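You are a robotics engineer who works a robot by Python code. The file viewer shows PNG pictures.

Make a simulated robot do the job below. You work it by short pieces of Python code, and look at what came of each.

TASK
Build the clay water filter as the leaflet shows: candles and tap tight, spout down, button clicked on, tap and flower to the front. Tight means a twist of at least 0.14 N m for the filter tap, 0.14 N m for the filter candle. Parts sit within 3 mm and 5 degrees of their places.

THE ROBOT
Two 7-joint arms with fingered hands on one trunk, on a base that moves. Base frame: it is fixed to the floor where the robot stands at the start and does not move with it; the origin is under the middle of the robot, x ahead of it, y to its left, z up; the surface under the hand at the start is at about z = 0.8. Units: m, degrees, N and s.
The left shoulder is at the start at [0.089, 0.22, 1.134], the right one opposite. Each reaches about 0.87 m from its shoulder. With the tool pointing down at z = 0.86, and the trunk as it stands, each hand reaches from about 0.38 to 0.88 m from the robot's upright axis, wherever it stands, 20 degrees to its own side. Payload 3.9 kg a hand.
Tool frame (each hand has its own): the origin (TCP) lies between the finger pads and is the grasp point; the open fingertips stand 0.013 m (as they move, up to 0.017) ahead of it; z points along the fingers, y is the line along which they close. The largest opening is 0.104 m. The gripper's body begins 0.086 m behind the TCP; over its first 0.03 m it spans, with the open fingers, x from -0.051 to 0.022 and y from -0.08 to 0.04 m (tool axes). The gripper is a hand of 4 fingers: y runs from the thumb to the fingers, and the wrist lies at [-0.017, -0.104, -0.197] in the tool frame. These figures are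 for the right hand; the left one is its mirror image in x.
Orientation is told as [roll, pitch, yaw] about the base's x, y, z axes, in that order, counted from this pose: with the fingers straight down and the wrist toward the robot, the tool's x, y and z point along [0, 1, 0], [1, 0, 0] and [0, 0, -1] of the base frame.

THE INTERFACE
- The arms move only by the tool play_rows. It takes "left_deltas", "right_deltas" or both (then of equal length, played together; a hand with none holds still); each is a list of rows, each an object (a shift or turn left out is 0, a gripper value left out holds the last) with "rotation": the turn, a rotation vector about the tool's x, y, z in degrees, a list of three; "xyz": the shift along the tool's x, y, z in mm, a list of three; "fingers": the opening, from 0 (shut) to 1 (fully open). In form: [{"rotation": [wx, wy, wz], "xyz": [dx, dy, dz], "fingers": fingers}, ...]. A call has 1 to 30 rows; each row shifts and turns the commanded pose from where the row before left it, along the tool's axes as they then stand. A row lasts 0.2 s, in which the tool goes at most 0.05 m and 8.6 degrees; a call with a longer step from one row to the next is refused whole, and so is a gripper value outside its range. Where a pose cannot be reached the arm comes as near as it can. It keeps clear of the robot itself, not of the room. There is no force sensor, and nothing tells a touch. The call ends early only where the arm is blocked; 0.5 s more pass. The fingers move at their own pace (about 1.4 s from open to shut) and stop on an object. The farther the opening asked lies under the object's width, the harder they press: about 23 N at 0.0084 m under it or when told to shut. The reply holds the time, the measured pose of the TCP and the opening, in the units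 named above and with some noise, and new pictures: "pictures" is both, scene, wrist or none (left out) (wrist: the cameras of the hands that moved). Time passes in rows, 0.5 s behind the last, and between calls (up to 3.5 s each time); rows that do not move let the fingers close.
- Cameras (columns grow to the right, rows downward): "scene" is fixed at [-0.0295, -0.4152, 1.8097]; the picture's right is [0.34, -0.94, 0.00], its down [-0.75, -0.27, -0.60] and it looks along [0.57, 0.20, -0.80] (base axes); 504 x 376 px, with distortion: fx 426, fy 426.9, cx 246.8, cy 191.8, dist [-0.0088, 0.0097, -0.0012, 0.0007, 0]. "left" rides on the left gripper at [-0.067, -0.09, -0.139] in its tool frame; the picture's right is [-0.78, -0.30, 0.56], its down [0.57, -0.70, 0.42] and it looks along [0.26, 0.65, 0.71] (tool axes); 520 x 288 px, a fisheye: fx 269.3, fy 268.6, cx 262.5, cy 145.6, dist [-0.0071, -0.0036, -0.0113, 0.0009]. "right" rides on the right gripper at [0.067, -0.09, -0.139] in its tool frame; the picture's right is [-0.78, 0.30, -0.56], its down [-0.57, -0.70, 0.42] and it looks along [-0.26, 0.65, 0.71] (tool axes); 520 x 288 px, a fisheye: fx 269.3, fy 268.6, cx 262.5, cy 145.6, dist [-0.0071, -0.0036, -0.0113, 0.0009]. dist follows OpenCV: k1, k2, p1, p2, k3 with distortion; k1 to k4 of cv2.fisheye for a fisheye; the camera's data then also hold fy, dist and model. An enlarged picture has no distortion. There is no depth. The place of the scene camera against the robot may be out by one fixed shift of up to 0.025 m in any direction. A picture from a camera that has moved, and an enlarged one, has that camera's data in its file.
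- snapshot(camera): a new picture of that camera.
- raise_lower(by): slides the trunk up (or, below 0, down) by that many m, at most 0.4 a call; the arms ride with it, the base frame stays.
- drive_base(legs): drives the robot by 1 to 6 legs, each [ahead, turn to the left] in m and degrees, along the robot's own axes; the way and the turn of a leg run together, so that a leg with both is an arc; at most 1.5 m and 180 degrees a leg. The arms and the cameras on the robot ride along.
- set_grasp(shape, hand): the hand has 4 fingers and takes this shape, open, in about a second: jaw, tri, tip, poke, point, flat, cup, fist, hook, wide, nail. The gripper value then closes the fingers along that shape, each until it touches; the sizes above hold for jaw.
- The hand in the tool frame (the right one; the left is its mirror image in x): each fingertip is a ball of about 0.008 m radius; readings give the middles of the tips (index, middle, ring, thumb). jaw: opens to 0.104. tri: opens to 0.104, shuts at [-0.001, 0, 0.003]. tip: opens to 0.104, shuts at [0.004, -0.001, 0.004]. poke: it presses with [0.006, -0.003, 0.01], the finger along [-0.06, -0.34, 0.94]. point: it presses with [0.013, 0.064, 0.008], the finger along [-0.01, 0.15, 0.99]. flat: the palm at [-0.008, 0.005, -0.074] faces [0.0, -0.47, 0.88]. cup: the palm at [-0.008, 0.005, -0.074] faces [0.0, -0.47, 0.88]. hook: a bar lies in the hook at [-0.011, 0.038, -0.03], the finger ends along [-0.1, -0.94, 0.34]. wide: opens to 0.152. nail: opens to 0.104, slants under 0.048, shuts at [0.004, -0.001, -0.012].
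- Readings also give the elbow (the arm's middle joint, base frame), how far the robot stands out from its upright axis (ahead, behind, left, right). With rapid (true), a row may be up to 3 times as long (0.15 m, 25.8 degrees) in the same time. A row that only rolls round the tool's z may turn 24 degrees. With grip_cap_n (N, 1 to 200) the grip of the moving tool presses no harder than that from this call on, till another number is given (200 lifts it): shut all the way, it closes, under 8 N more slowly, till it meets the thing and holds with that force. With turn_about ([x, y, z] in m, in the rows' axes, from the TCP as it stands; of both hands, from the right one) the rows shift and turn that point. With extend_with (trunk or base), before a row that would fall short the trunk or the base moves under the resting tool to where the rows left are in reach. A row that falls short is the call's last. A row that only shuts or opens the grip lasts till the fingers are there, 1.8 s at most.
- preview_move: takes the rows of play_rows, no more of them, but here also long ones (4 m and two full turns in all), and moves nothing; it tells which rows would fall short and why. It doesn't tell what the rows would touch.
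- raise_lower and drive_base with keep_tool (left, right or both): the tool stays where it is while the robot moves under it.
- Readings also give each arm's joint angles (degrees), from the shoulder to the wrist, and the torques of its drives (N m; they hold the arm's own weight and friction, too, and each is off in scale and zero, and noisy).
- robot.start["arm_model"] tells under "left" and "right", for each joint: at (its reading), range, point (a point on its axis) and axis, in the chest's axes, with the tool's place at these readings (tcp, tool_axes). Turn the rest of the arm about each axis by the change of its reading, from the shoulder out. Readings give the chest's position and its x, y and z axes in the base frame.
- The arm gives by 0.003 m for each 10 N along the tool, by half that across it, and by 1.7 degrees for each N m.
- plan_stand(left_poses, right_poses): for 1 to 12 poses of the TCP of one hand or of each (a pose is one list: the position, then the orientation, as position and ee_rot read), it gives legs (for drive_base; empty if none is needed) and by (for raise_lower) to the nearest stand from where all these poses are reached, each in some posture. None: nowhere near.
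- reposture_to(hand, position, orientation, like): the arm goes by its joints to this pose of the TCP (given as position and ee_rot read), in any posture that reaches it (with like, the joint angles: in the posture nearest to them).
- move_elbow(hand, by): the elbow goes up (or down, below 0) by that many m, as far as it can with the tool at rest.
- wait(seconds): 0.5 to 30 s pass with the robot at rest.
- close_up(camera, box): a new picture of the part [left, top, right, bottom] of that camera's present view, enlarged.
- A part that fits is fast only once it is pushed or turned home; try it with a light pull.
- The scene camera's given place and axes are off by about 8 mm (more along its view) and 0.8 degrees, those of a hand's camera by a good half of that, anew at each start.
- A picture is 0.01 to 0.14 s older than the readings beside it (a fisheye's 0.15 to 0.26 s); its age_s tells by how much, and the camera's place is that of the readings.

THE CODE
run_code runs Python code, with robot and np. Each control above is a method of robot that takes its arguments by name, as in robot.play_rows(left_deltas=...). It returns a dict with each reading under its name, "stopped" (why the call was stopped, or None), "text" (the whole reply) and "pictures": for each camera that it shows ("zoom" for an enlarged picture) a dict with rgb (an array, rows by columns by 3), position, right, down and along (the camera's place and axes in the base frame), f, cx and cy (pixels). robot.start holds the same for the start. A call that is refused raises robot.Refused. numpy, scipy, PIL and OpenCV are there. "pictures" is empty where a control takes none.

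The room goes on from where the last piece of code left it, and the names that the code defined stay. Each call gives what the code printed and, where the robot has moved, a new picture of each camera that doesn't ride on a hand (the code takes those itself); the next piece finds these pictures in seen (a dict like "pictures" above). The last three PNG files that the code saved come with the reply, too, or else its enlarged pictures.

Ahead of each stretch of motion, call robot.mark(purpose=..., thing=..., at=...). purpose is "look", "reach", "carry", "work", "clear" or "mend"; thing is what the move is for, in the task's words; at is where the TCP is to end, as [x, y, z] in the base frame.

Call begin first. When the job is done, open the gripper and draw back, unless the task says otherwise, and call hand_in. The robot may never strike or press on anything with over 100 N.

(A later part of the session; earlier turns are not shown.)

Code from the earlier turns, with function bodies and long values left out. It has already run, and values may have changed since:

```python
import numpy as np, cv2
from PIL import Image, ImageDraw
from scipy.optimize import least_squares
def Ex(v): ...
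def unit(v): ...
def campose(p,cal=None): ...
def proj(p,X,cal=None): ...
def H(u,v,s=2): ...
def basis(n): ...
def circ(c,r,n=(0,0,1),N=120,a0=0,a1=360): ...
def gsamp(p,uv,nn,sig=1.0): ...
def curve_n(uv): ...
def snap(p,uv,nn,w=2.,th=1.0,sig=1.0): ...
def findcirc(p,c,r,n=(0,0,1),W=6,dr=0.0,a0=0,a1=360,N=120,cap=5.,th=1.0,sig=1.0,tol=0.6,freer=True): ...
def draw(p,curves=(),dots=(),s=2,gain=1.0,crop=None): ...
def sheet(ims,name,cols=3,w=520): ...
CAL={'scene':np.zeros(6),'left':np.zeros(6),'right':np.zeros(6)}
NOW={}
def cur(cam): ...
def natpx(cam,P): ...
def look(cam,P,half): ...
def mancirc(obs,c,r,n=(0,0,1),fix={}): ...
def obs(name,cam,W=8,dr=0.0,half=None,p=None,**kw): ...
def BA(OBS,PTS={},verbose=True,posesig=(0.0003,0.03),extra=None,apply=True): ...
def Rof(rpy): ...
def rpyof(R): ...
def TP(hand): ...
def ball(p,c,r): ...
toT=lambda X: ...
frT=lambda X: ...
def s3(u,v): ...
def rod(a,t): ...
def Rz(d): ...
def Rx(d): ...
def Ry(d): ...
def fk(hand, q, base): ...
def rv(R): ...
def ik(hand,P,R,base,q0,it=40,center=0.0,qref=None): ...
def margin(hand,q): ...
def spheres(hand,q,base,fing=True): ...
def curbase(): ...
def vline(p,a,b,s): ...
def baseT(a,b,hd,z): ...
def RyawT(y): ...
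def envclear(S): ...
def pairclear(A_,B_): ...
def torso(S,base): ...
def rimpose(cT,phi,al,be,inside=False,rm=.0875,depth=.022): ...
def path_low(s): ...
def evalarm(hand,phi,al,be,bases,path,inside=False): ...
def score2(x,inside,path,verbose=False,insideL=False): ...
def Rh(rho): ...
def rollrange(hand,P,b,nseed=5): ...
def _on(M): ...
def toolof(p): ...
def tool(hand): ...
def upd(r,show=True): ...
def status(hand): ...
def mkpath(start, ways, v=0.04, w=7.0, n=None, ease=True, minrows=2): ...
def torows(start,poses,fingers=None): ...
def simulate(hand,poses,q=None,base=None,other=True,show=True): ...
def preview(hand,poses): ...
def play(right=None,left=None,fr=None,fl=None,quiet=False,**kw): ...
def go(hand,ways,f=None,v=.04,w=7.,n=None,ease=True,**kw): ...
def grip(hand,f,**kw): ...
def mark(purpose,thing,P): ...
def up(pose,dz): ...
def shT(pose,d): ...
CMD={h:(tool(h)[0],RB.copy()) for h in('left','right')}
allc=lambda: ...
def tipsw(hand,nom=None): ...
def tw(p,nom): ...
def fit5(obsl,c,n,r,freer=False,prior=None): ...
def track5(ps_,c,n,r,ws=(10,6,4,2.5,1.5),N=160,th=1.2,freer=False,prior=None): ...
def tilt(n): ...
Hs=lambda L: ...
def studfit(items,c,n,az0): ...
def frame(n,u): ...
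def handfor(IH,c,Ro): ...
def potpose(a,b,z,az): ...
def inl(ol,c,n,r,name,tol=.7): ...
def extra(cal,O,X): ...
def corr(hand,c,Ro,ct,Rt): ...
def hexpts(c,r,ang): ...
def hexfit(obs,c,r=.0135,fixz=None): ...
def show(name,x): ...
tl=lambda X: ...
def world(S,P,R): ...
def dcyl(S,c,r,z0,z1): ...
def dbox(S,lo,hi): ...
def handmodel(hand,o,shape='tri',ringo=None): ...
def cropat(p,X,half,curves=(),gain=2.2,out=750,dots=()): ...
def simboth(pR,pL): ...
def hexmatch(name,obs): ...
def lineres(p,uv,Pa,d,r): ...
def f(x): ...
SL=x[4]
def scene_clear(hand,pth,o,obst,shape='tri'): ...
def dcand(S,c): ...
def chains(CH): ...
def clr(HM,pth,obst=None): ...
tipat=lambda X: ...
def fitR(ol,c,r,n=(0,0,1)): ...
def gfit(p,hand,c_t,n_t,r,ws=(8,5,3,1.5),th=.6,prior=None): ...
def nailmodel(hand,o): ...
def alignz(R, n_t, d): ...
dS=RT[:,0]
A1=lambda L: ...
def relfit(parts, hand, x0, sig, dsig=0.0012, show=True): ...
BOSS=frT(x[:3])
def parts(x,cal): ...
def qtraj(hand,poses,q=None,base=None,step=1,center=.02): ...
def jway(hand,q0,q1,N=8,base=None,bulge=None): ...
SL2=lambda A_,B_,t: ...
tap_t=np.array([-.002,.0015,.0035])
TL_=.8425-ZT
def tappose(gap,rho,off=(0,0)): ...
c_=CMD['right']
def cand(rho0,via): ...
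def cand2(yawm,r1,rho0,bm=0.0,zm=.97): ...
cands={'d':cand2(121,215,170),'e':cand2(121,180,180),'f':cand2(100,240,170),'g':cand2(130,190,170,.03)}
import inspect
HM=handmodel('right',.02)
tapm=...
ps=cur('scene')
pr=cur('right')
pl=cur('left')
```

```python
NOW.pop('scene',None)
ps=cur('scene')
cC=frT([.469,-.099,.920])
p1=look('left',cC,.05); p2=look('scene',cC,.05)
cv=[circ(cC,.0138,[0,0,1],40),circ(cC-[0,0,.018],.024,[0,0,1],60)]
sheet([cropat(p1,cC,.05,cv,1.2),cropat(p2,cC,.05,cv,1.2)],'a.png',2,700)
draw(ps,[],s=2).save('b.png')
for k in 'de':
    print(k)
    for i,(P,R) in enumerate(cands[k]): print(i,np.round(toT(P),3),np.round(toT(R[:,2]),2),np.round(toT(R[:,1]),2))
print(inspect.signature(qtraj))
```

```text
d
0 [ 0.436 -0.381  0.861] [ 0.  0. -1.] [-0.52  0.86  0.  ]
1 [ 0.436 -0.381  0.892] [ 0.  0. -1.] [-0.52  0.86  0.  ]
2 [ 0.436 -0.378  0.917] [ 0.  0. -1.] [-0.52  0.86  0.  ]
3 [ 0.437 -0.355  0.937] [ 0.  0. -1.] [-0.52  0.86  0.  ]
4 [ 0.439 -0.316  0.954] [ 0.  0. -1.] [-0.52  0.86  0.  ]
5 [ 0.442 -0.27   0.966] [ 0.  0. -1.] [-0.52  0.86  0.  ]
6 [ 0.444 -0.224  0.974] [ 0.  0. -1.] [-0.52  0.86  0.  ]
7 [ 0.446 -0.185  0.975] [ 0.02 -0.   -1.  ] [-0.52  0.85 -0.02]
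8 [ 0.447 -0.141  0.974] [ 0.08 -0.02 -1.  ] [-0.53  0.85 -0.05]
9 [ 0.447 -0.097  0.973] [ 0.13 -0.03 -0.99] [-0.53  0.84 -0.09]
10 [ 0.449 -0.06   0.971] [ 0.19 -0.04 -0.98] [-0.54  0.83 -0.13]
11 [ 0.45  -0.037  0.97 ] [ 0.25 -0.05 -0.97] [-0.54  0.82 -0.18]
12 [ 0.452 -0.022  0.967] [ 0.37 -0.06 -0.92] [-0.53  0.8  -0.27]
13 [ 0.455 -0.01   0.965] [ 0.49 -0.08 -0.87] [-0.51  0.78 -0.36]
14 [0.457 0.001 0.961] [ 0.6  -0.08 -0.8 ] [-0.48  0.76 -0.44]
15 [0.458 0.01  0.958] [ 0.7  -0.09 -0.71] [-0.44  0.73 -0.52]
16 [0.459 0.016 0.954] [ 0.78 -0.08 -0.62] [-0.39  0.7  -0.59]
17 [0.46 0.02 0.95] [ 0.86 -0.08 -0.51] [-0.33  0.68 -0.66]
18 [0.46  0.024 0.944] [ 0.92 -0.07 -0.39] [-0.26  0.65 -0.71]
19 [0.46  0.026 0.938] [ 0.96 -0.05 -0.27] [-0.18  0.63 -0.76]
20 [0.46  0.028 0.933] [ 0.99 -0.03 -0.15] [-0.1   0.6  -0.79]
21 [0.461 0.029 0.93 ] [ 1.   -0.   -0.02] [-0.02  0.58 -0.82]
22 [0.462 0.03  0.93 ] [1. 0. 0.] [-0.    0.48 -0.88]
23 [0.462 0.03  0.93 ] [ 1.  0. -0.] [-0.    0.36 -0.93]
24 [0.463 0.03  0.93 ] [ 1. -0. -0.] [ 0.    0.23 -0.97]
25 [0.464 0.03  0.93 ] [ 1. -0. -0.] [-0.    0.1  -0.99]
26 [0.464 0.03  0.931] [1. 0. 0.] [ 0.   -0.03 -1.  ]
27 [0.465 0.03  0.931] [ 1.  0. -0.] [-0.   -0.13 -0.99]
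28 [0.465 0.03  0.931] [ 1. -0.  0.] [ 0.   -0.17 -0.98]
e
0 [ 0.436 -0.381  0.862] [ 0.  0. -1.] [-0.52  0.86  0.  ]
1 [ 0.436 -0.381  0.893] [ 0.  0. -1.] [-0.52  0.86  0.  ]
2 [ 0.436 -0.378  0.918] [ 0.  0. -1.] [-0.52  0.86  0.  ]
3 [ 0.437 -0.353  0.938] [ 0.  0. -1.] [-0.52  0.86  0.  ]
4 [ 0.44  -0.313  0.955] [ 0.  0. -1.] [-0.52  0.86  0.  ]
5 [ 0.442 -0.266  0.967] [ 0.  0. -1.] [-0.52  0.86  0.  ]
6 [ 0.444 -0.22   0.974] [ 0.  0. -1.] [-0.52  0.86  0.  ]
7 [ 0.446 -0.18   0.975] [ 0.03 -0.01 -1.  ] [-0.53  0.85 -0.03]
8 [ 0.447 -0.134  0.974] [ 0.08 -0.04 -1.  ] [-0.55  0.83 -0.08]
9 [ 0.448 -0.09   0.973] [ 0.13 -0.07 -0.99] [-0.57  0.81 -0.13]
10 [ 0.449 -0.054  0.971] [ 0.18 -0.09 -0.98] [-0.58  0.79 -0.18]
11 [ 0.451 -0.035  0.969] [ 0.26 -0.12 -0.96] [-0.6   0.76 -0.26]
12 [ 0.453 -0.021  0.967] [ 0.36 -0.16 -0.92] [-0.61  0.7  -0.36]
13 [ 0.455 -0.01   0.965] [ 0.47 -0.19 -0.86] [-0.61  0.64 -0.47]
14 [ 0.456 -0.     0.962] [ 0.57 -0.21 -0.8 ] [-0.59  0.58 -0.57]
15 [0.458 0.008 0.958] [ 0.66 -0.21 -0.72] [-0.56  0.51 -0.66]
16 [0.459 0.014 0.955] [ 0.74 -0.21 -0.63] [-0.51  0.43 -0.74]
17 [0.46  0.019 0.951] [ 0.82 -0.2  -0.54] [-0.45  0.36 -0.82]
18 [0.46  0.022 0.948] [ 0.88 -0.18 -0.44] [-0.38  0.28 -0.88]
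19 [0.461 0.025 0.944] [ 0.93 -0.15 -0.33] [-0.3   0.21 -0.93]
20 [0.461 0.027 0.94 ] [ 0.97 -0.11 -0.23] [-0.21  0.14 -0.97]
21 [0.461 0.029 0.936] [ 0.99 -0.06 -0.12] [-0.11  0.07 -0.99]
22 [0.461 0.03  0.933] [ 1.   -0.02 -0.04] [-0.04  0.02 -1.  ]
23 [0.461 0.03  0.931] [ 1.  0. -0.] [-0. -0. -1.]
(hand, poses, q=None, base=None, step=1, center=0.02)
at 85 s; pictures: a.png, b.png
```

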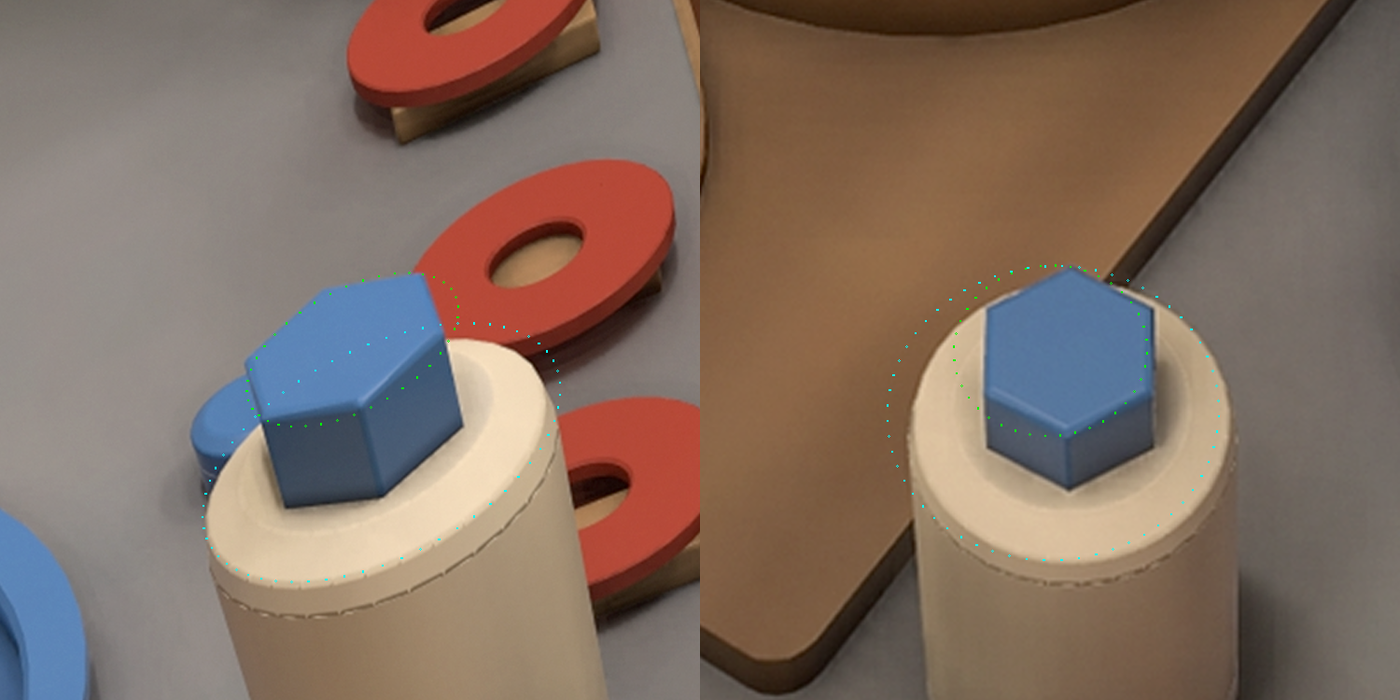

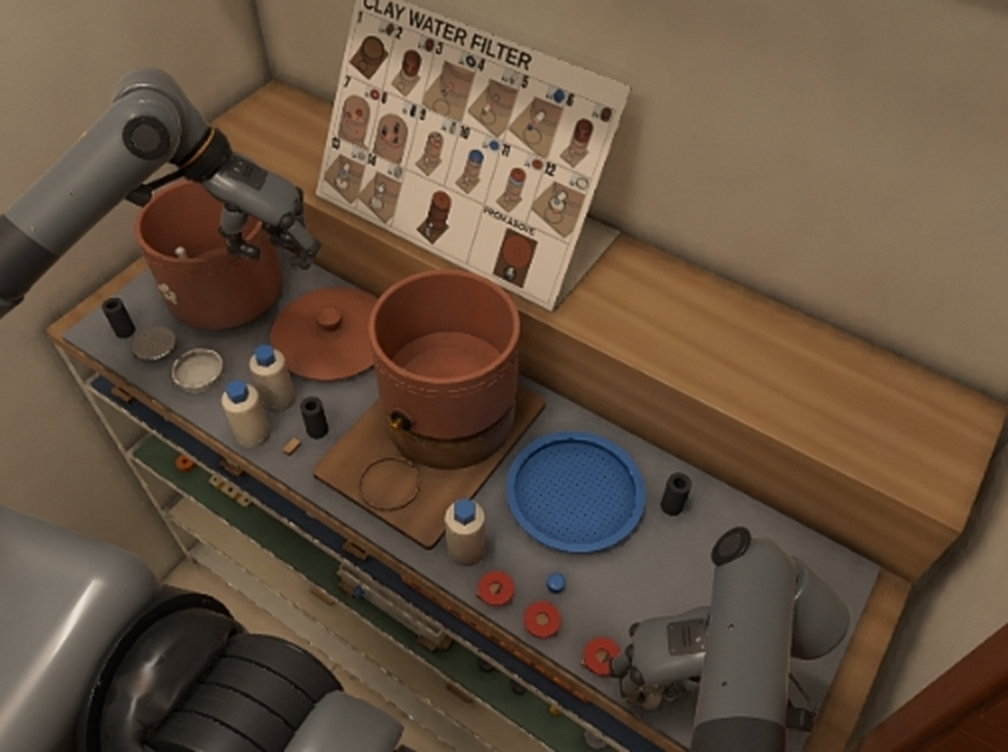

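```python
HMo=handmodel('right',.08)
for gap in (0,-.0128):
    pth=[tappose(gap,r) for r in range(160,361,10)]
    print(gap,clr(HMo,pth),clr(HM,pth))
pth=cands['e']
simulate('right',pth+[tappose(0,r) for r in range(170,351,6)])
mark('carry','filter tap',pth[-1][0])
play(right=pth)
NOW.pop('scene',None)
Pm=BOSS-dS*.03
pl=look('left',Pm,.06); ps=look('scene',Pm,.06); pr=look('right',Pm,.05)
sheet([cropat(p,Pm,.05,[],g) for p,g in((pl,1.6),(ps,1.8),(pr,2.2))],'a.png',2,750)
draw(cur('scene'),[],s=2).save('b.png')
```

```text
0 {} {'stud': (19.1, 6)}
-0.0128 {'pot': (25.0, 19)} {'pot': (24.4, 1), 'stud': (7.7, 6)}
sim right rows 55 ikerr 0.0000 margin 8 env 0.046 torso 0.062 other 0.194 [  13.   30.  -70.   79. -106.  -93.  117.]
right t 90.5 T [0.4586 0.0303 0.9315] err(mm,T) [-2.4  0.4  0.4] rot(T) [0.16 0.   0.3 ] open 0.018 
   q [53.2, 40.6, -103.4, 125.4, -2.9, -102.4, -56.1] tau [9.78, 2.57, 5.8, 4.86, -1.2, -0.63, -0.03] elbow [ 0.38 -0.27  1.12] chest 1.2495
at 91 s; pictures: scene, a.png, b.png
```

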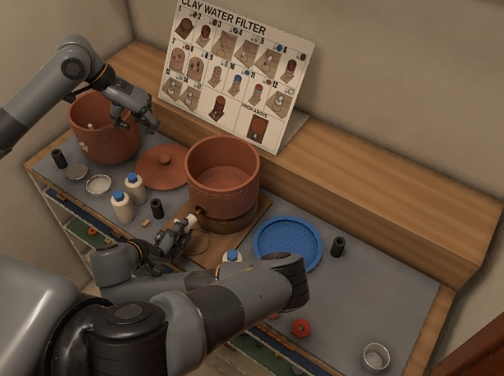

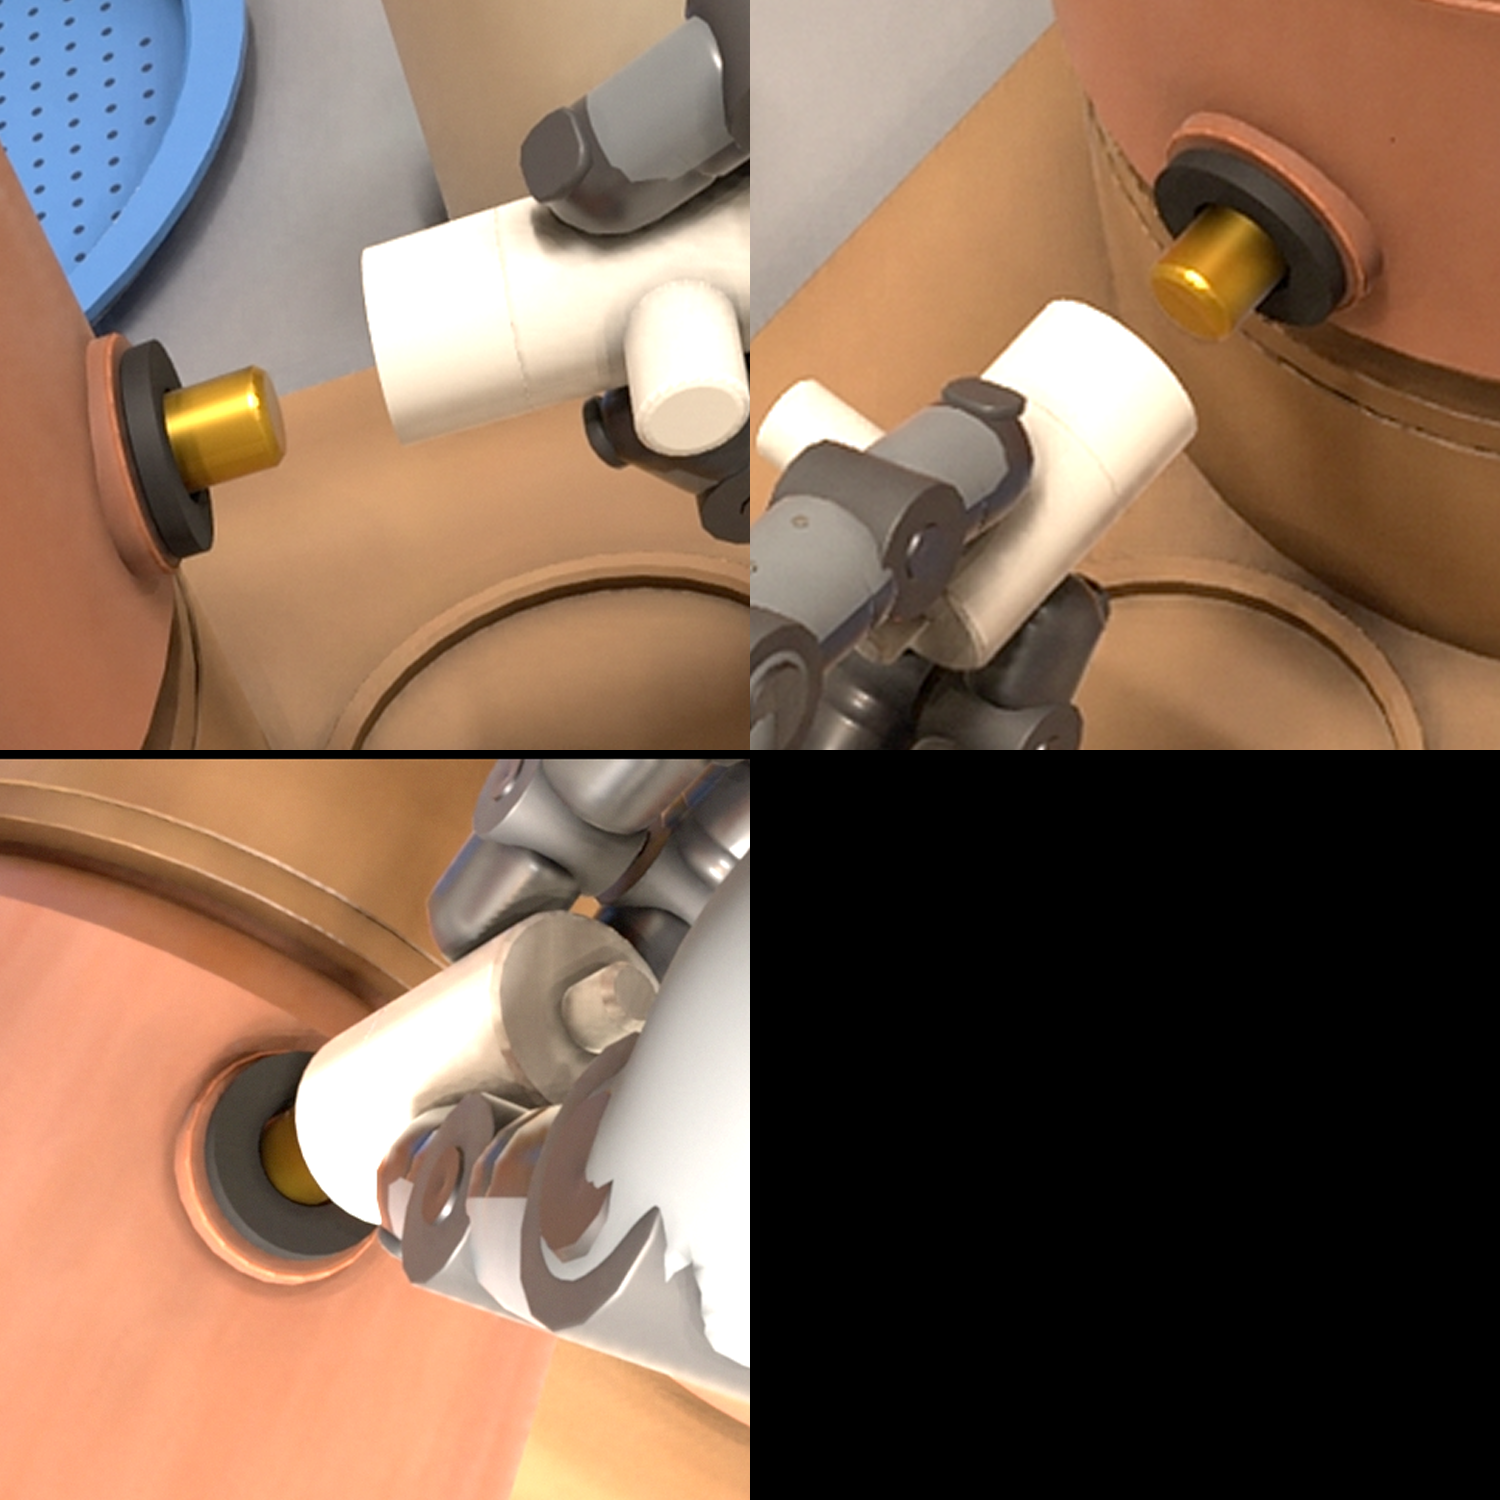

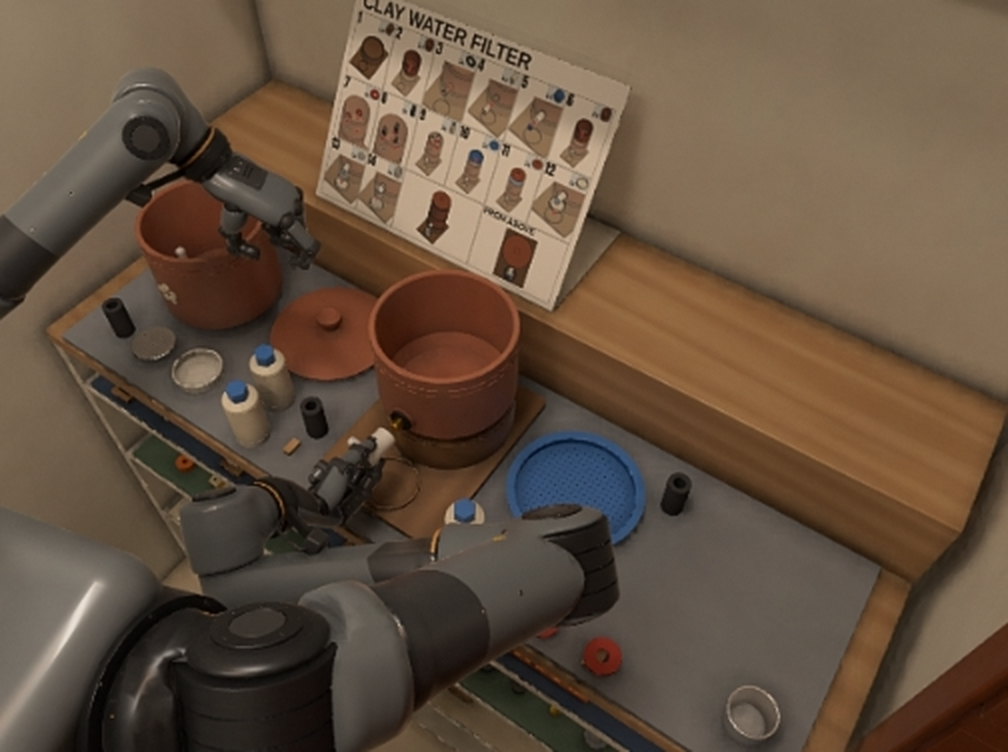

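```python
open('vis5.py','w').write('''
def sil(p,c,n,r,s0,s1,side,N=25,cal=None):
    o=campose(p,cal)[0] if cal is not None else campose(p)[0]
    w=o-c; w=w-n*(w@n); d=np.linalg.norm(w); u=w/d; al=np.arccos(min(1,r/d))
    return c+r*(np.cos(al)*u+side*np.sin(al)*np.cross(n,u))+np.outer(np.linspace(s0,s1,N),n)
def arc(p,c,n,r,s,a0,a1,N=30,cal=None):
    # angles from the direction towards the camera
    o=campose(p,cal)[0] if cal is not None else campose(p)[0]
    u=o-c; u=unit(u-n*(u@n)); v=np.cross(n,u); a=np.radians(np.linspace(a0,a1,N))
    return c+n*s+r*(np.outer(np.cos(a),u)+np.outer(np.sin(a),v))
def edge(p,c,n,e,cal=None,N=25):
    return sil(p,c,n,*e[1:],N=N,cal=cal) if e[0]=='s' else arc(p,c,n,*e[1:],N=N,cal=cal)
def pdist(uv,q):
    # signed distance of q to polyline uv
    nn=curve_n(uv); i=np.linalg.norm(q[:,None]-uv[None],axis=2).argmin(1); return ((q-uv[i])*nn[i]).sum(1)
def cylfit(parts,ws=(14,8,5,3,2),dsig=.0012,th=.8,free=('left','right','scene'),verbose=True):
    # parts: name -> dict(c,n,sp (3 sig mm or scalar),sn (deg),E=[(p,[edges])])
    names=list(parts); B={k:basis(parts[k]['n']) for k in names}; nc=3*len(free)
    def un(x):
        cal={k:np.array(v) for k,v in CAL.items()}
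        for i,h in enumerate(free): cal[h]=CAL[h]+np.r_[x[3*i:3*i+3]*(dsig if h!='scene' else dsig*.7),0,0,0]
        out={}
        for j,k in enumerate(names):
            z=x[nc+5*j:nc+5*j+5]; P=parts[k]
            out[k]=(P['c']+z[:3]*P['sp']/1000,unit(P['n']+(z[3]*B[k][0]+z[4]*B[k][1])*np.radians(P['sn'])))
        return cal,out
    x=np.zeros(nc+5*len(names))
    for w in ws:
        cal,out=un(x); D=[]
        for k in names:
            for p,es in parts[k]['E']:
                for e in es:
                    uv=proj(p,edge(p,*out[k],e,cal),cal); q=snap(p,uv,curve_n(uv),w*parts[k].get('w',1) if w>3 else w,th)
                    if len(q)>2: D.append((k,p,e,q))
        def f(x):
            cal,out=un(x); return np.concatenate([x]+[pdist(proj(p,edge(p,*out[k],e,cal,60),cal),q)/1.5 for k,p,e,q in D])
        s=least_squares(f,x,loss='cauchy' if w<10 else 'soft_l1',f_scale=max(.7,w/5),max_nfev=20); x=s.x
    cal,out=un(x)
    if verbose:
        print('cam',np.round(x[:nc],1),'med res',round(float(np.median(np.abs(s.fun[len(x):])))*1.5,2))
        for k in names: print(k,toT(out[k][0]),toT(out[k][1]))
    return out,cal,D
def cylshow(parts,out,cal,D,X,half,gain=1.5,name='a.png',cols=2):
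    ims=[]; old=dict(CAL); CAL.update(cal)
    try:
        ps_=[]
        for k in parts:
            for p,es in parts[k]['E']:
                if not any(p is q for q in ps_): ps_.append(p)
        for p in ps_:
            cv=[np.vstack([edge(p,*out[k],e) for q,es in parts[k]['E'] if q is p for e in es]+[np.repeat(out[k][0][None],9,0)]) for k in parts]
            dots=[np.vstack([q for k,pp,e,q in D if pp is p])] if D and any(pp is p for k,pp,e,q in D) else []
            im=cropat(p,X,half,cv,gain); 
            d=ImageDraw.Draw(im)
            for q in dots:
                s=im.pic['f']/p['f']; 
                for x,y in (q-[p['cx'],p['cy']])*s+[im.pic['cx'],im.pic['cy']]: d.ellipse([x-1,y-1,x+1,y+1],fill='red')
            ims.append(im)
    finally: CAL.update(old)
    sheet(ims,name,cols,750)
''')
exec(open('vis5.py').read())
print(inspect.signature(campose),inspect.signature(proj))
P,R=tool('right'); m0=P+R@(tap_t+[0,0,TL_]); n0=R[:,2]
ST0=BOSS-dS*SL
parts={'stud':dict(c=ST0,n=dS,sp=1.,sn=.5,w=.5,E=[(pl,[('s',.007,.002,.011,1),('s',.007,.002,.011,-1),('a',.0155,SL,-80,80)]),(ps,[('s',.007,.002,.011,1),('s',.007,.002,.011,-1)]),(pr,[('s',.007,.008,.012,1),('s',.007,.008,.012,-1)])]),
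 'tap':dict(c=m0,n=n0,sp=3.,sn=4,E=[(pl,[('s',.013,-.016,-.001,1),('s',.013,-.016,-.001,-1),('a',.013,0,-85,85)]),(ps,[('s',.013,-.016,-.001,1),('s',.013,-.016,-.001,-1),('a',.013,0,-85,85)]),(pr,[('s',.013,-.04,-.001,1),('s',.013,-.04,-.001,-1),('a',.013,0,-85,85),('a',.013,-.043,-180,180)])])}
cylshow(parts,{k:(v['c'],v['n']) for k,v in parts.items()},dict(CAL),[],Pm,.04,1.2)
```

```text
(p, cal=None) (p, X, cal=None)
at 91 s; pictures: a.png
```

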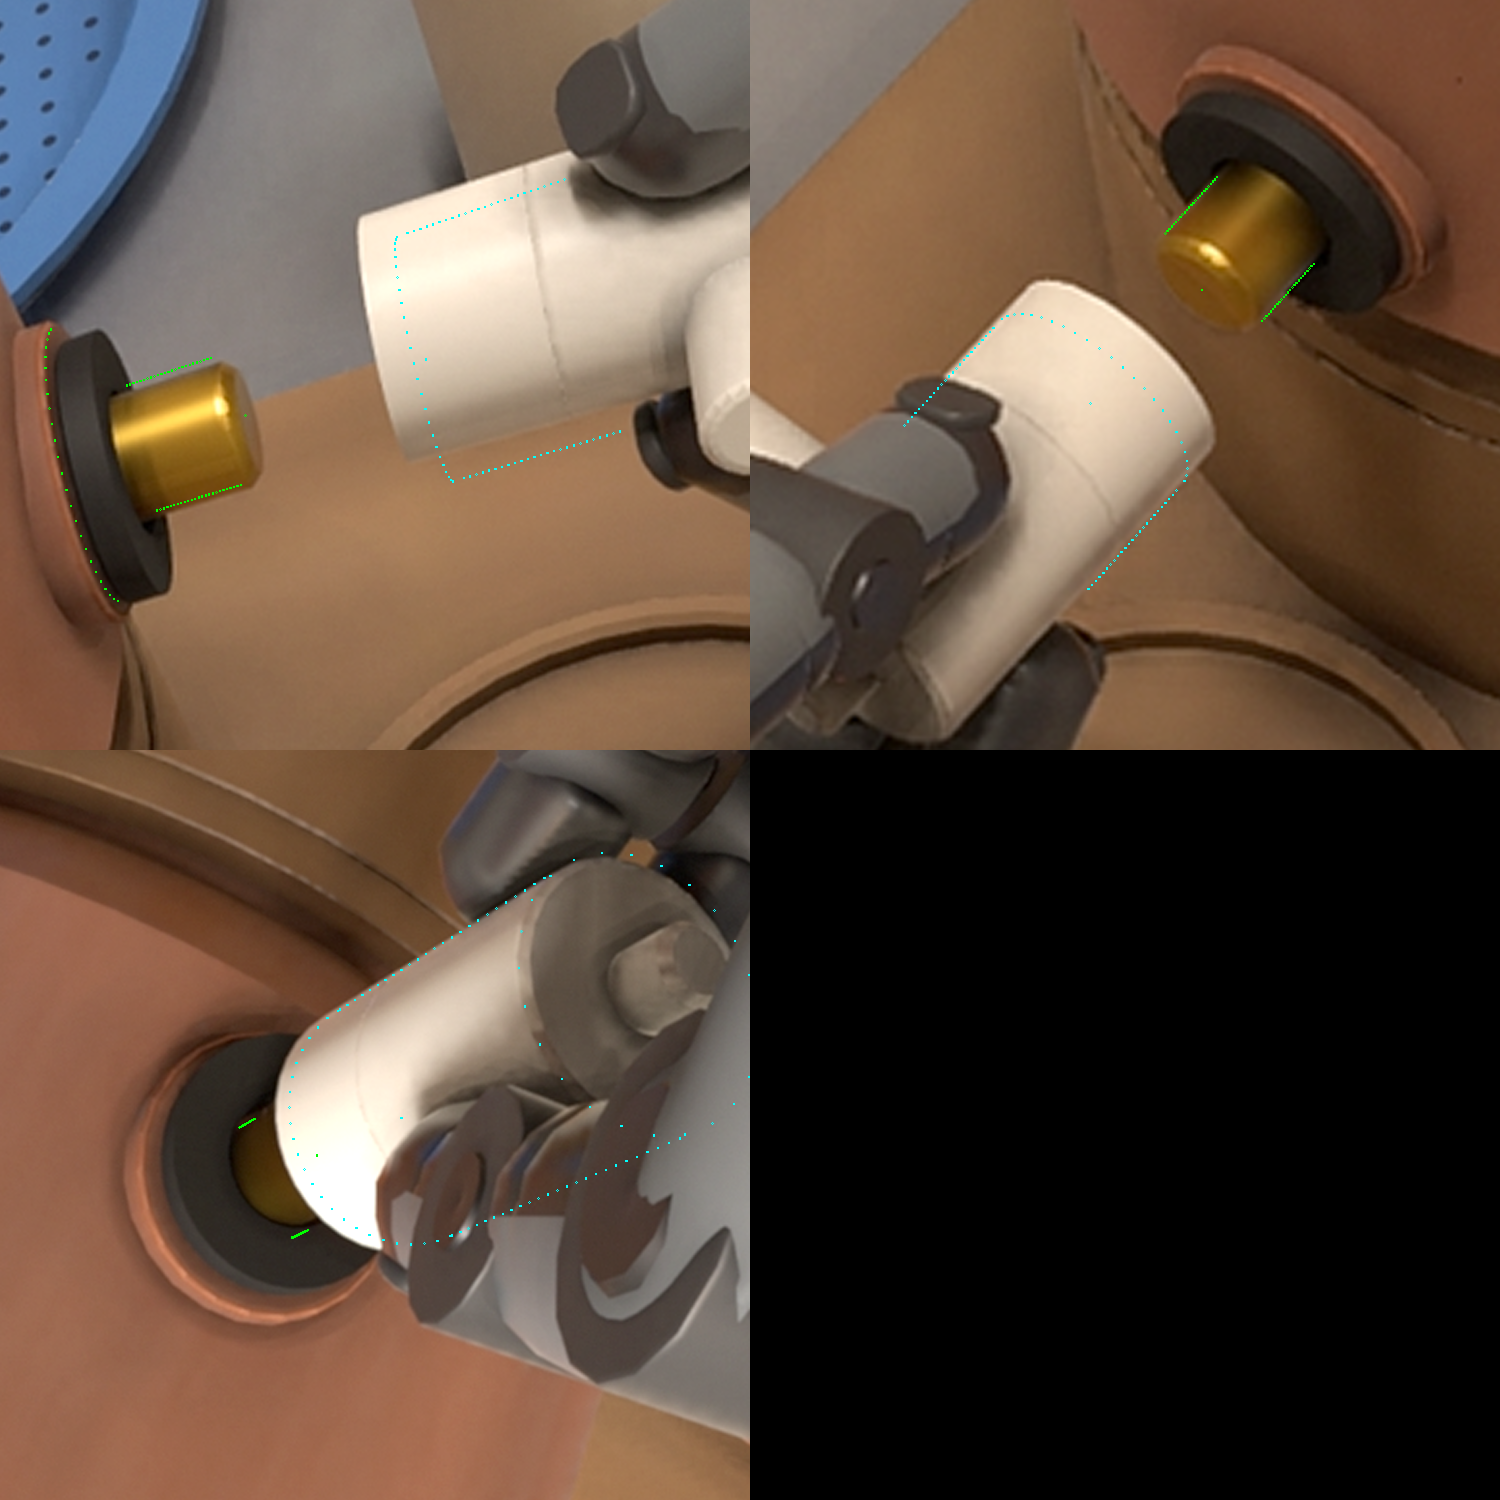

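```python
rs=.0066
parts={'stud':dict(c=ST0,n=dS,sp=1.,sn=.5,w=.5,E=[(pl,[('s',rs,.002,.010,1),('s',rs,.002,.010,-1)]),(ps,[('s',rs,.002,.009,1),('s',rs,.002,.009,-1)]),(pr,[('a',rs,.0128,-60,60)])]),
 'tap':dict(c=m0+frT([.004,0,.002]),n=n0,sp=3.,sn=4,E=[(pl,[('s',.013,-.020,-.001,1),('s',.013,-.020,-.001,-1),('a',.013,0,-85,85)]),(ps,[('s',.013,-.013,-.001,1),('s',.013,-.035,-.001,-1),('a',.013,0,-85,85)]),(pr,[('s',.013,-.04,-.001,1),('a',.013,0,-70,85)])])}
out,cal,D=cylfit(parts,ws=(10,6,4,3,2))
cylshow(parts,out,cal,D,Pm,.04,1.2)
print('rel mouth-stud tip (mm,T)',toT(out['tap'][0]-out['stud'][0])*1000, pl['rgb'].shape,ps['rgb'].shape,pr['rgb'].shape)
```

```text
cam [ 0.2 -0.   0.2 -1.5  2.2  0.1 -0.9  0.1  0.1] med res 0.17
stud [0.5116 0.0329 0.9297] [ 1.     -0.0001  0.0001]
tap [0.4921 0.0315 0.9334] [ 0.9997 -0.0156  0.0164]
rel mouth-stud tip (mm,T) [-19.5442  -1.3313   3.7374] (520, 520, 3) (376, 504, 3) (520, 520, 3)
at 91 s; pictures: a.png
```

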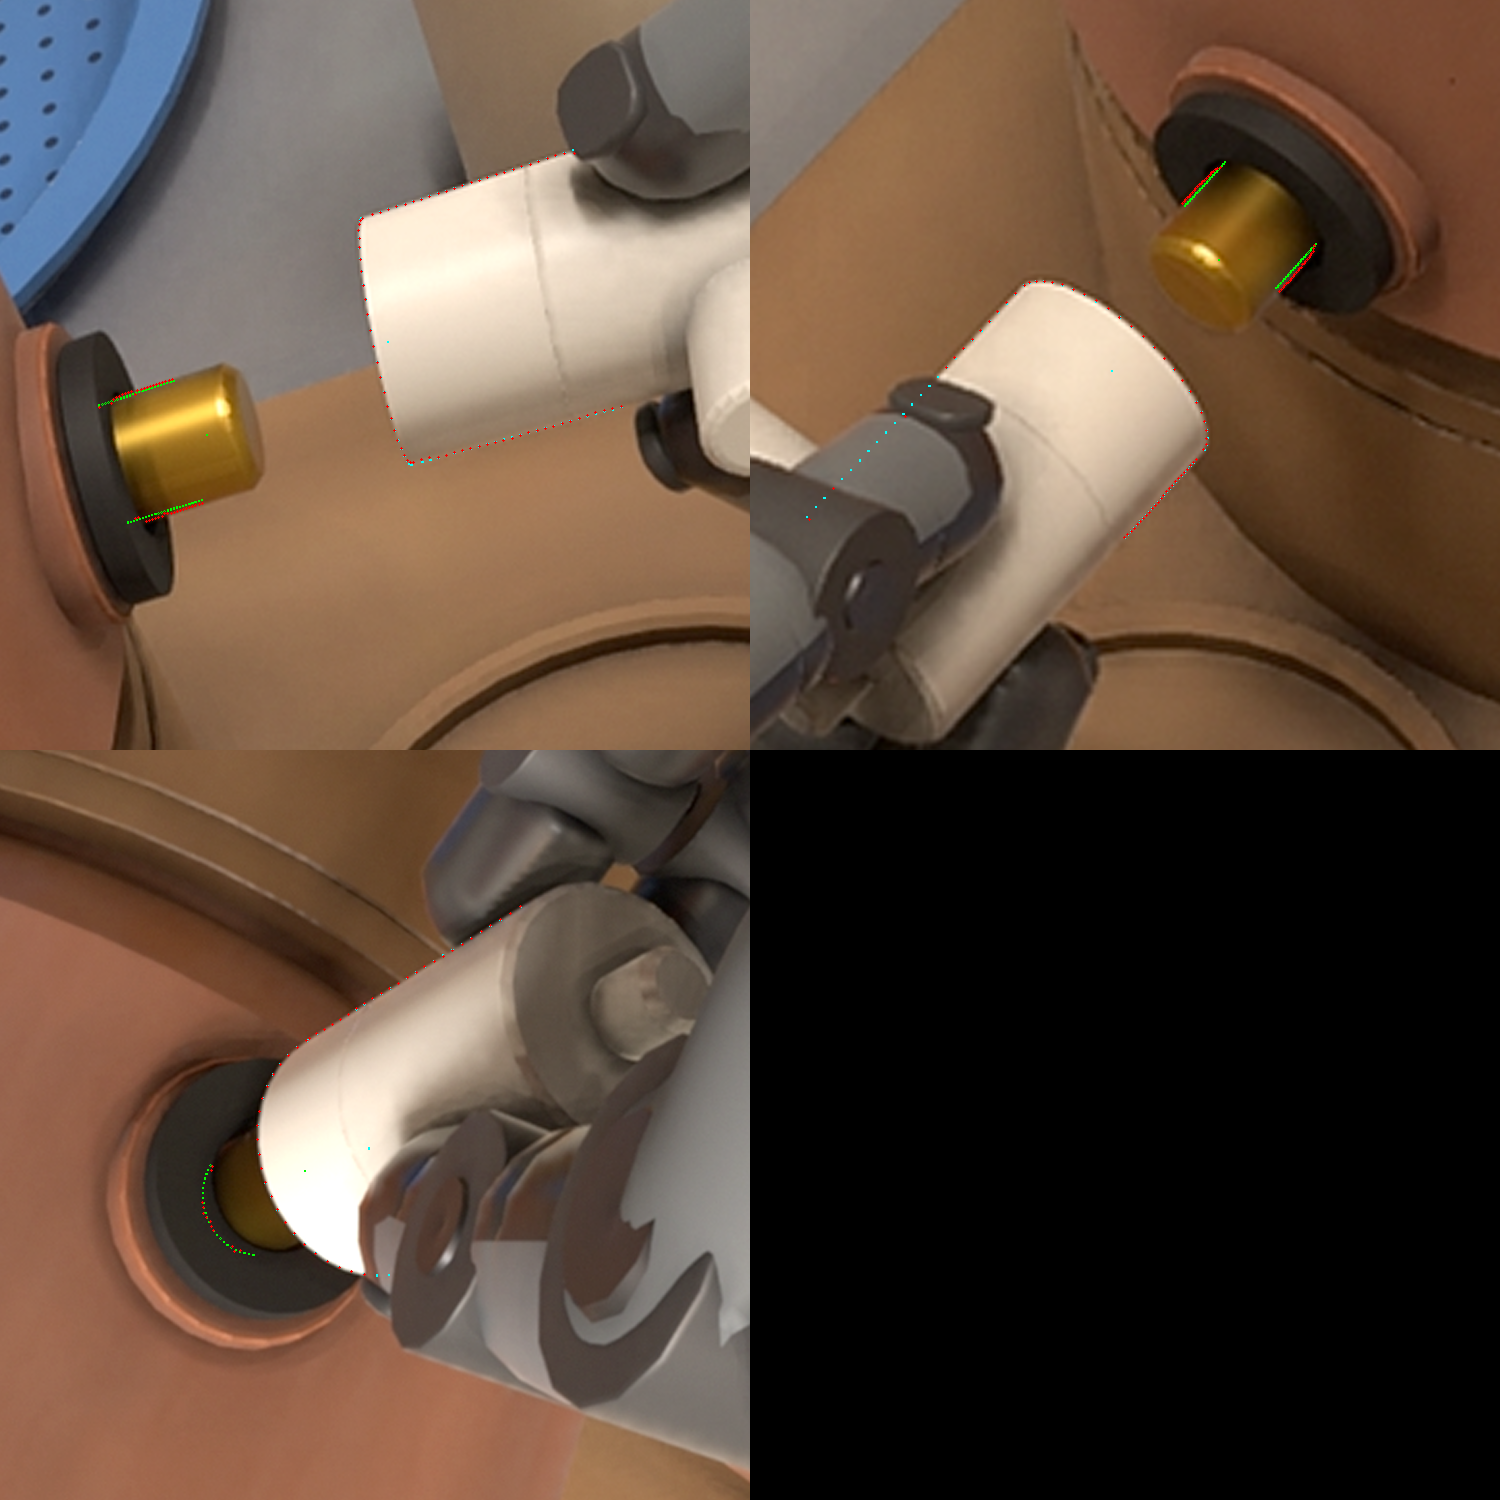

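```python
rs=.007
def studpart(pl,ps,tip=True):
    return dict(c=ST0,n=dS,sp=1.,sn=.5,w=.5,E=[(pl,[('s',rs,.002,.010,1),('s',rs,.002,.010,-1)]+([('a',.006,0,110,250)] if tip else [])),(ps,[('s',rs,.002,.009,1),('s',rs,.002,.009,-1)]+([('a',.0066,.0005,110,250)] if tip else []))])
parts['stud']=studpart(pl,ps)
parts['tap']['E'][1]=(ps,[('s',.013,-.035,-.001,1),('s',.013,-.013,-.001,-1),('a',.013,0,-85,85)])
out,cal,D=cylfit(parts,ws=(10,6,4,3,2))
cylshow(parts,out,cal,D,Pm,.04,1.2)
print('rel mouth-stud tip (mm,T)',toT(out['tap'][0]-out['stud'][0])*1000)
print('tap in tool(cmd)',CMD['right'][1].T@(out['tap'][0]-CMD['right'][0]),CMD['right'][1].T@out['tap'][1])
print('tap in tool(cam)',R.T@(out['tap'][0]-P-cal['right'][:3]*0),R.T@out['tap'][1]); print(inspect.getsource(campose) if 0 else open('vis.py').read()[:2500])
```

```text
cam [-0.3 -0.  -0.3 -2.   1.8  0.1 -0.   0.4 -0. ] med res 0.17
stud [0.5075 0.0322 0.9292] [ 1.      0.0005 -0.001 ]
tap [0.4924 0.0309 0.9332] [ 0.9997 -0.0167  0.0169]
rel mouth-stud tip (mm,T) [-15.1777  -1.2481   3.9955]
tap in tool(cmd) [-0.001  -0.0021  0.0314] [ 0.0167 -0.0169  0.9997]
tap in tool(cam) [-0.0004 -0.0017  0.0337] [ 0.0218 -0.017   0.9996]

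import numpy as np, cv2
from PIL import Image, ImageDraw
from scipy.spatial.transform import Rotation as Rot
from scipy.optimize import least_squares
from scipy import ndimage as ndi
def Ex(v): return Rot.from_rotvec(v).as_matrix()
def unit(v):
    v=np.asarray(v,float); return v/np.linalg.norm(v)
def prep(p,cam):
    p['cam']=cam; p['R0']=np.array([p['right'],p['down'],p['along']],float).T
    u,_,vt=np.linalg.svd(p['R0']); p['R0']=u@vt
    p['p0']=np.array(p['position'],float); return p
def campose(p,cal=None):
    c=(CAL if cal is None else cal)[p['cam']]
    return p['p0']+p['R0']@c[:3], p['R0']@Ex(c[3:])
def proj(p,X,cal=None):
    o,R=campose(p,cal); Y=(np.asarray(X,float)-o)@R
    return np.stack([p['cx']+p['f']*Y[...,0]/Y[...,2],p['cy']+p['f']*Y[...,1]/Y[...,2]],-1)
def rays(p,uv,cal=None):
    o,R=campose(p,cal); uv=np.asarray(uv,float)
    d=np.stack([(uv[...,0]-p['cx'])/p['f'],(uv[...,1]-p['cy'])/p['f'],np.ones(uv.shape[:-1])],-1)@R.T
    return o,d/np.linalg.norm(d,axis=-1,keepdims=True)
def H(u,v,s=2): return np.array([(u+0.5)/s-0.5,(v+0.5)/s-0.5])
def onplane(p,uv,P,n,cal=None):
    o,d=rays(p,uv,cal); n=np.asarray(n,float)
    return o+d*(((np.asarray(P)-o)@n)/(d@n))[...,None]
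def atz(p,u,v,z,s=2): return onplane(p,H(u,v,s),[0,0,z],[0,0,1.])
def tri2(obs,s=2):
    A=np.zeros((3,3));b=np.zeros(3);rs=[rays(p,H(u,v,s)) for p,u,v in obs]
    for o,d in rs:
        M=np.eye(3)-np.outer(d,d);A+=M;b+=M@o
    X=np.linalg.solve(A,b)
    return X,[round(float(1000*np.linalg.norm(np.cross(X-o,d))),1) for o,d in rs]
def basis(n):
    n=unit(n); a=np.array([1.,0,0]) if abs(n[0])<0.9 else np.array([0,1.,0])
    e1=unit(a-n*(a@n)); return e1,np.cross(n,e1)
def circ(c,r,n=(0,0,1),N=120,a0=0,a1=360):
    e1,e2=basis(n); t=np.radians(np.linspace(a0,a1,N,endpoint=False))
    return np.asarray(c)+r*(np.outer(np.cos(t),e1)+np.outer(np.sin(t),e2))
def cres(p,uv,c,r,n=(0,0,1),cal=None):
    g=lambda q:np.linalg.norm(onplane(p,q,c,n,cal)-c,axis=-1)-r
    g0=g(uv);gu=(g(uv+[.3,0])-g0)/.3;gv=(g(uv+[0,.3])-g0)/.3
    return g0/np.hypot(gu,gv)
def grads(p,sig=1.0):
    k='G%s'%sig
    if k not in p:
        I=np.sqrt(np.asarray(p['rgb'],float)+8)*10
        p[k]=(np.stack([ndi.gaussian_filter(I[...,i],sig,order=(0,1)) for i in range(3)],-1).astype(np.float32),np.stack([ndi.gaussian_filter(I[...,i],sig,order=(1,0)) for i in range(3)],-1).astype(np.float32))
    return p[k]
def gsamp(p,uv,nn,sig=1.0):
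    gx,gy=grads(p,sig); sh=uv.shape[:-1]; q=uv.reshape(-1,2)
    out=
at 91 s; pictures: a.png
```

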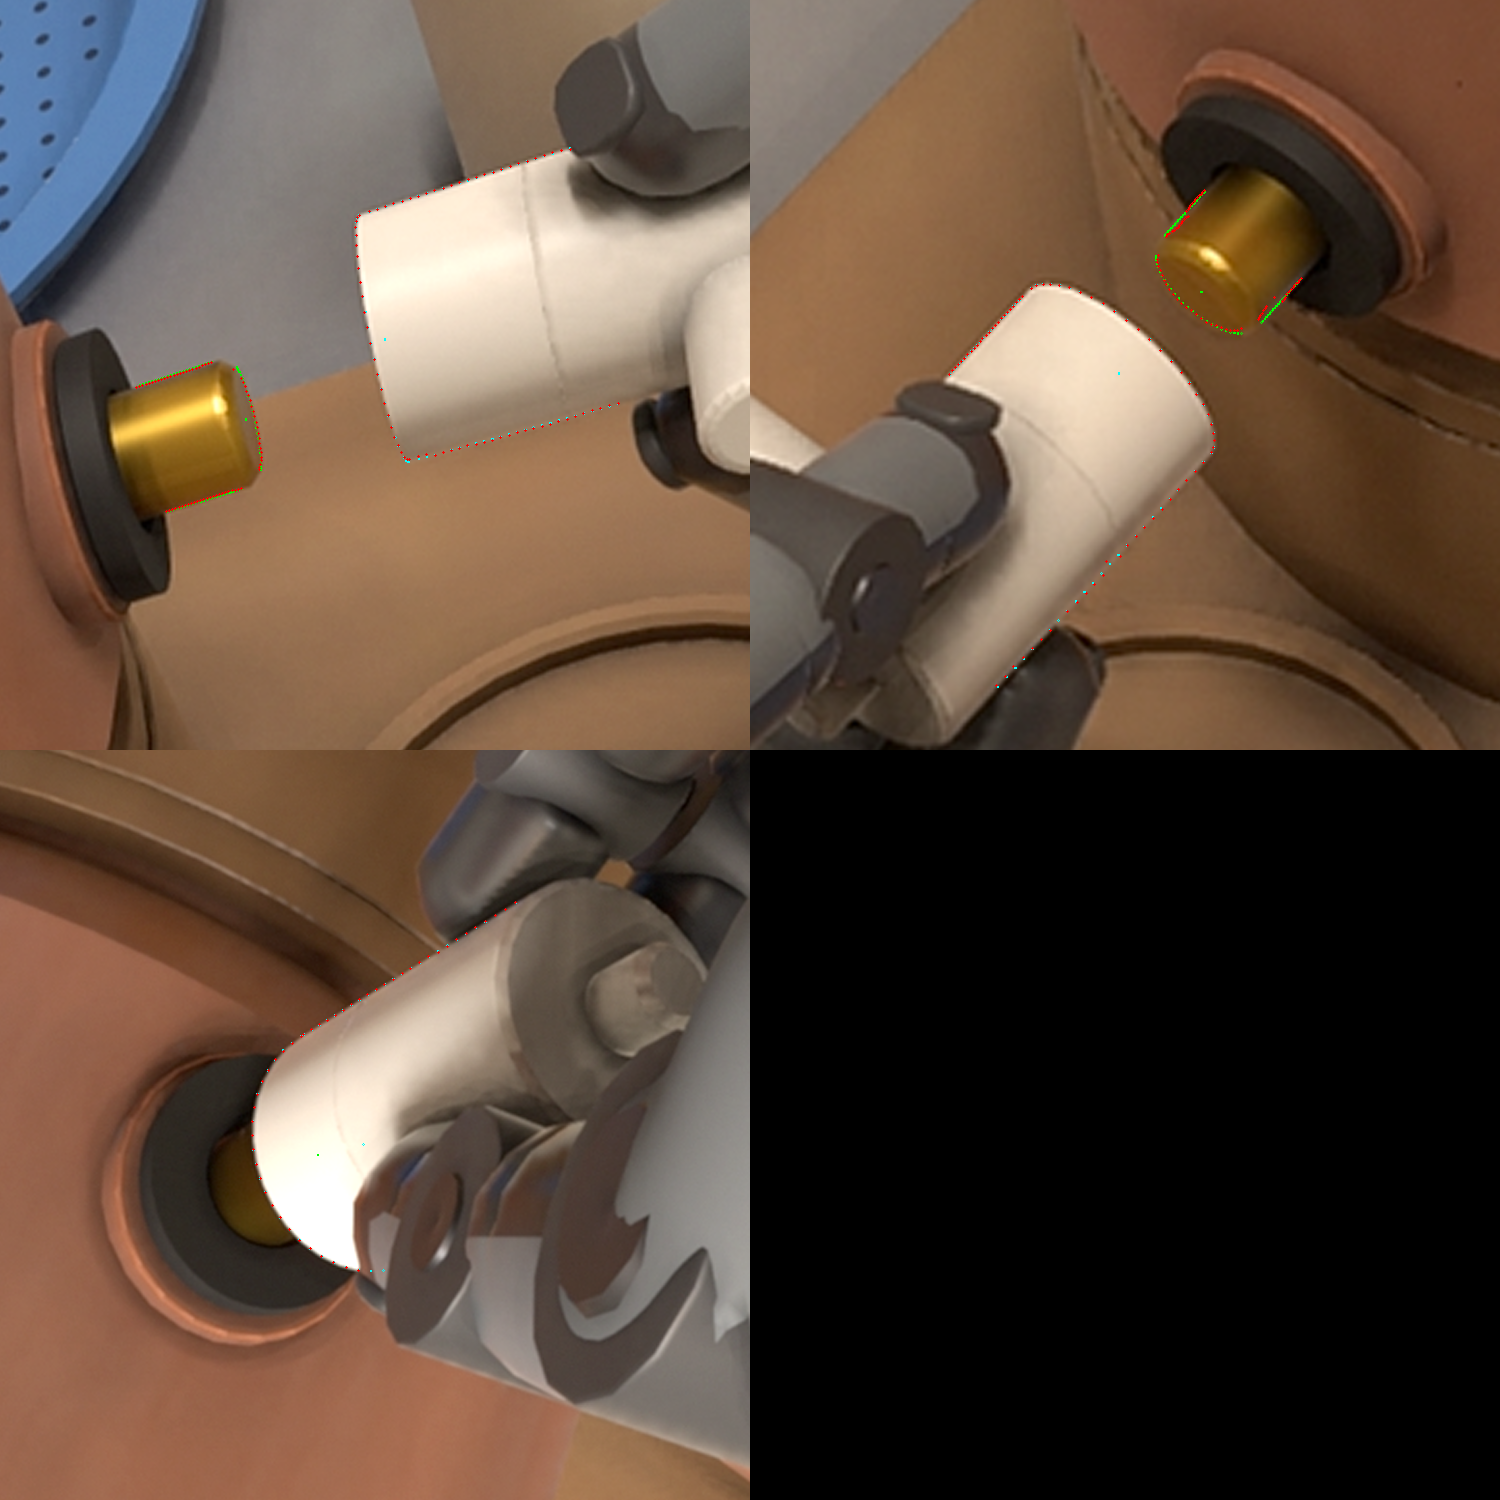

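```python
dlt=pr['R0']@(cal['right'][:3]-CAL['right'][:3]); print('real-reported (T)',toT(dlt)*1000, 'reported-cmd',toT(P-CMD['right'][0])*1000)
m_t=R.T@(out['tap'][0]-P-dlt); n_t=R.T@out['tap'][1]; print(m_t,n_t)
STIP=out['stud'][0].copy()
def tap2(gap,rho,d=np.zeros(3)):
    ax=np.cross(n_t,[0,0,1.]); Rr=Rh(rho)@Ex(ax)
    return (STIP-dS*gap-Rr@m_t-d,Rr)
print({k:(v['range'] if isinstance(v,dict) and 'range' in v else '') for k,v in enumerate(robot.start['arm_model']['right'].get('joints',[]))} if isinstance(robot.start['arm_model']['right'],dict) else '')
pth=[tap2(.0,r) for r in range(180,421,8)]
preview('right',pth); qtraj('right',pth,step=3)
pth=[tap2(.0,r) for r in range(180,60,-8)]
preview('right',pth); qtraj('right',pth,step=3)
```

```text
real-reported (T) [ 2.348  -0.557   2.1371] reported-cmd [-2.3726  0.3845  0.3825]
[-0.001   0.0004  0.0314] [ 0.0218 -0.017   0.9996]
{}
preview: every row is in reach
right 
[[  54   43 -102  125   -2  -98  -58    0]
 [  47   51 -100  127  -18  -82  -41    0]
 [  39   57  -96  124  -39  -67  -18    0]
 [  32   59  -91  117  -62  -59   14    0]
 [  28   56  -88  108  -82  -63   46    0]
 [  25   50  -85   99  -94  -75   72    0]
 [  22   41  -82   88  -99  -87   93    0]
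 [  18   32  -77   79 -100  -98  113    0]
 [  15   22  -70   72  -99 -106  134    0]
 [  11   13  -63   68  -96 -109  154    0]
 [  -2    2  -45   72 -106 -100  167   39]]
preview: right hand would fall short: row 15 (row 15: joint 6, 7 at its end (1 is at the shoulder); short by 0.001 m and 8.0 degrees; another posture of the arm reaches the last pose; with extend_with the robot looks for a place from which the rows are in reach)
right 
[[  54   43 -102  125   -2  -98  -58    0]
 [  76   30 -116  121   28 -107  -56    0]
 [  85   18 -122  114   49 -112  -64    0]
 [  96    1 -132  105   73 -110  -73    0]
 [  99  -13 -142   97   86 -112  -89    0]]
at 91 s; pictures: scene
```

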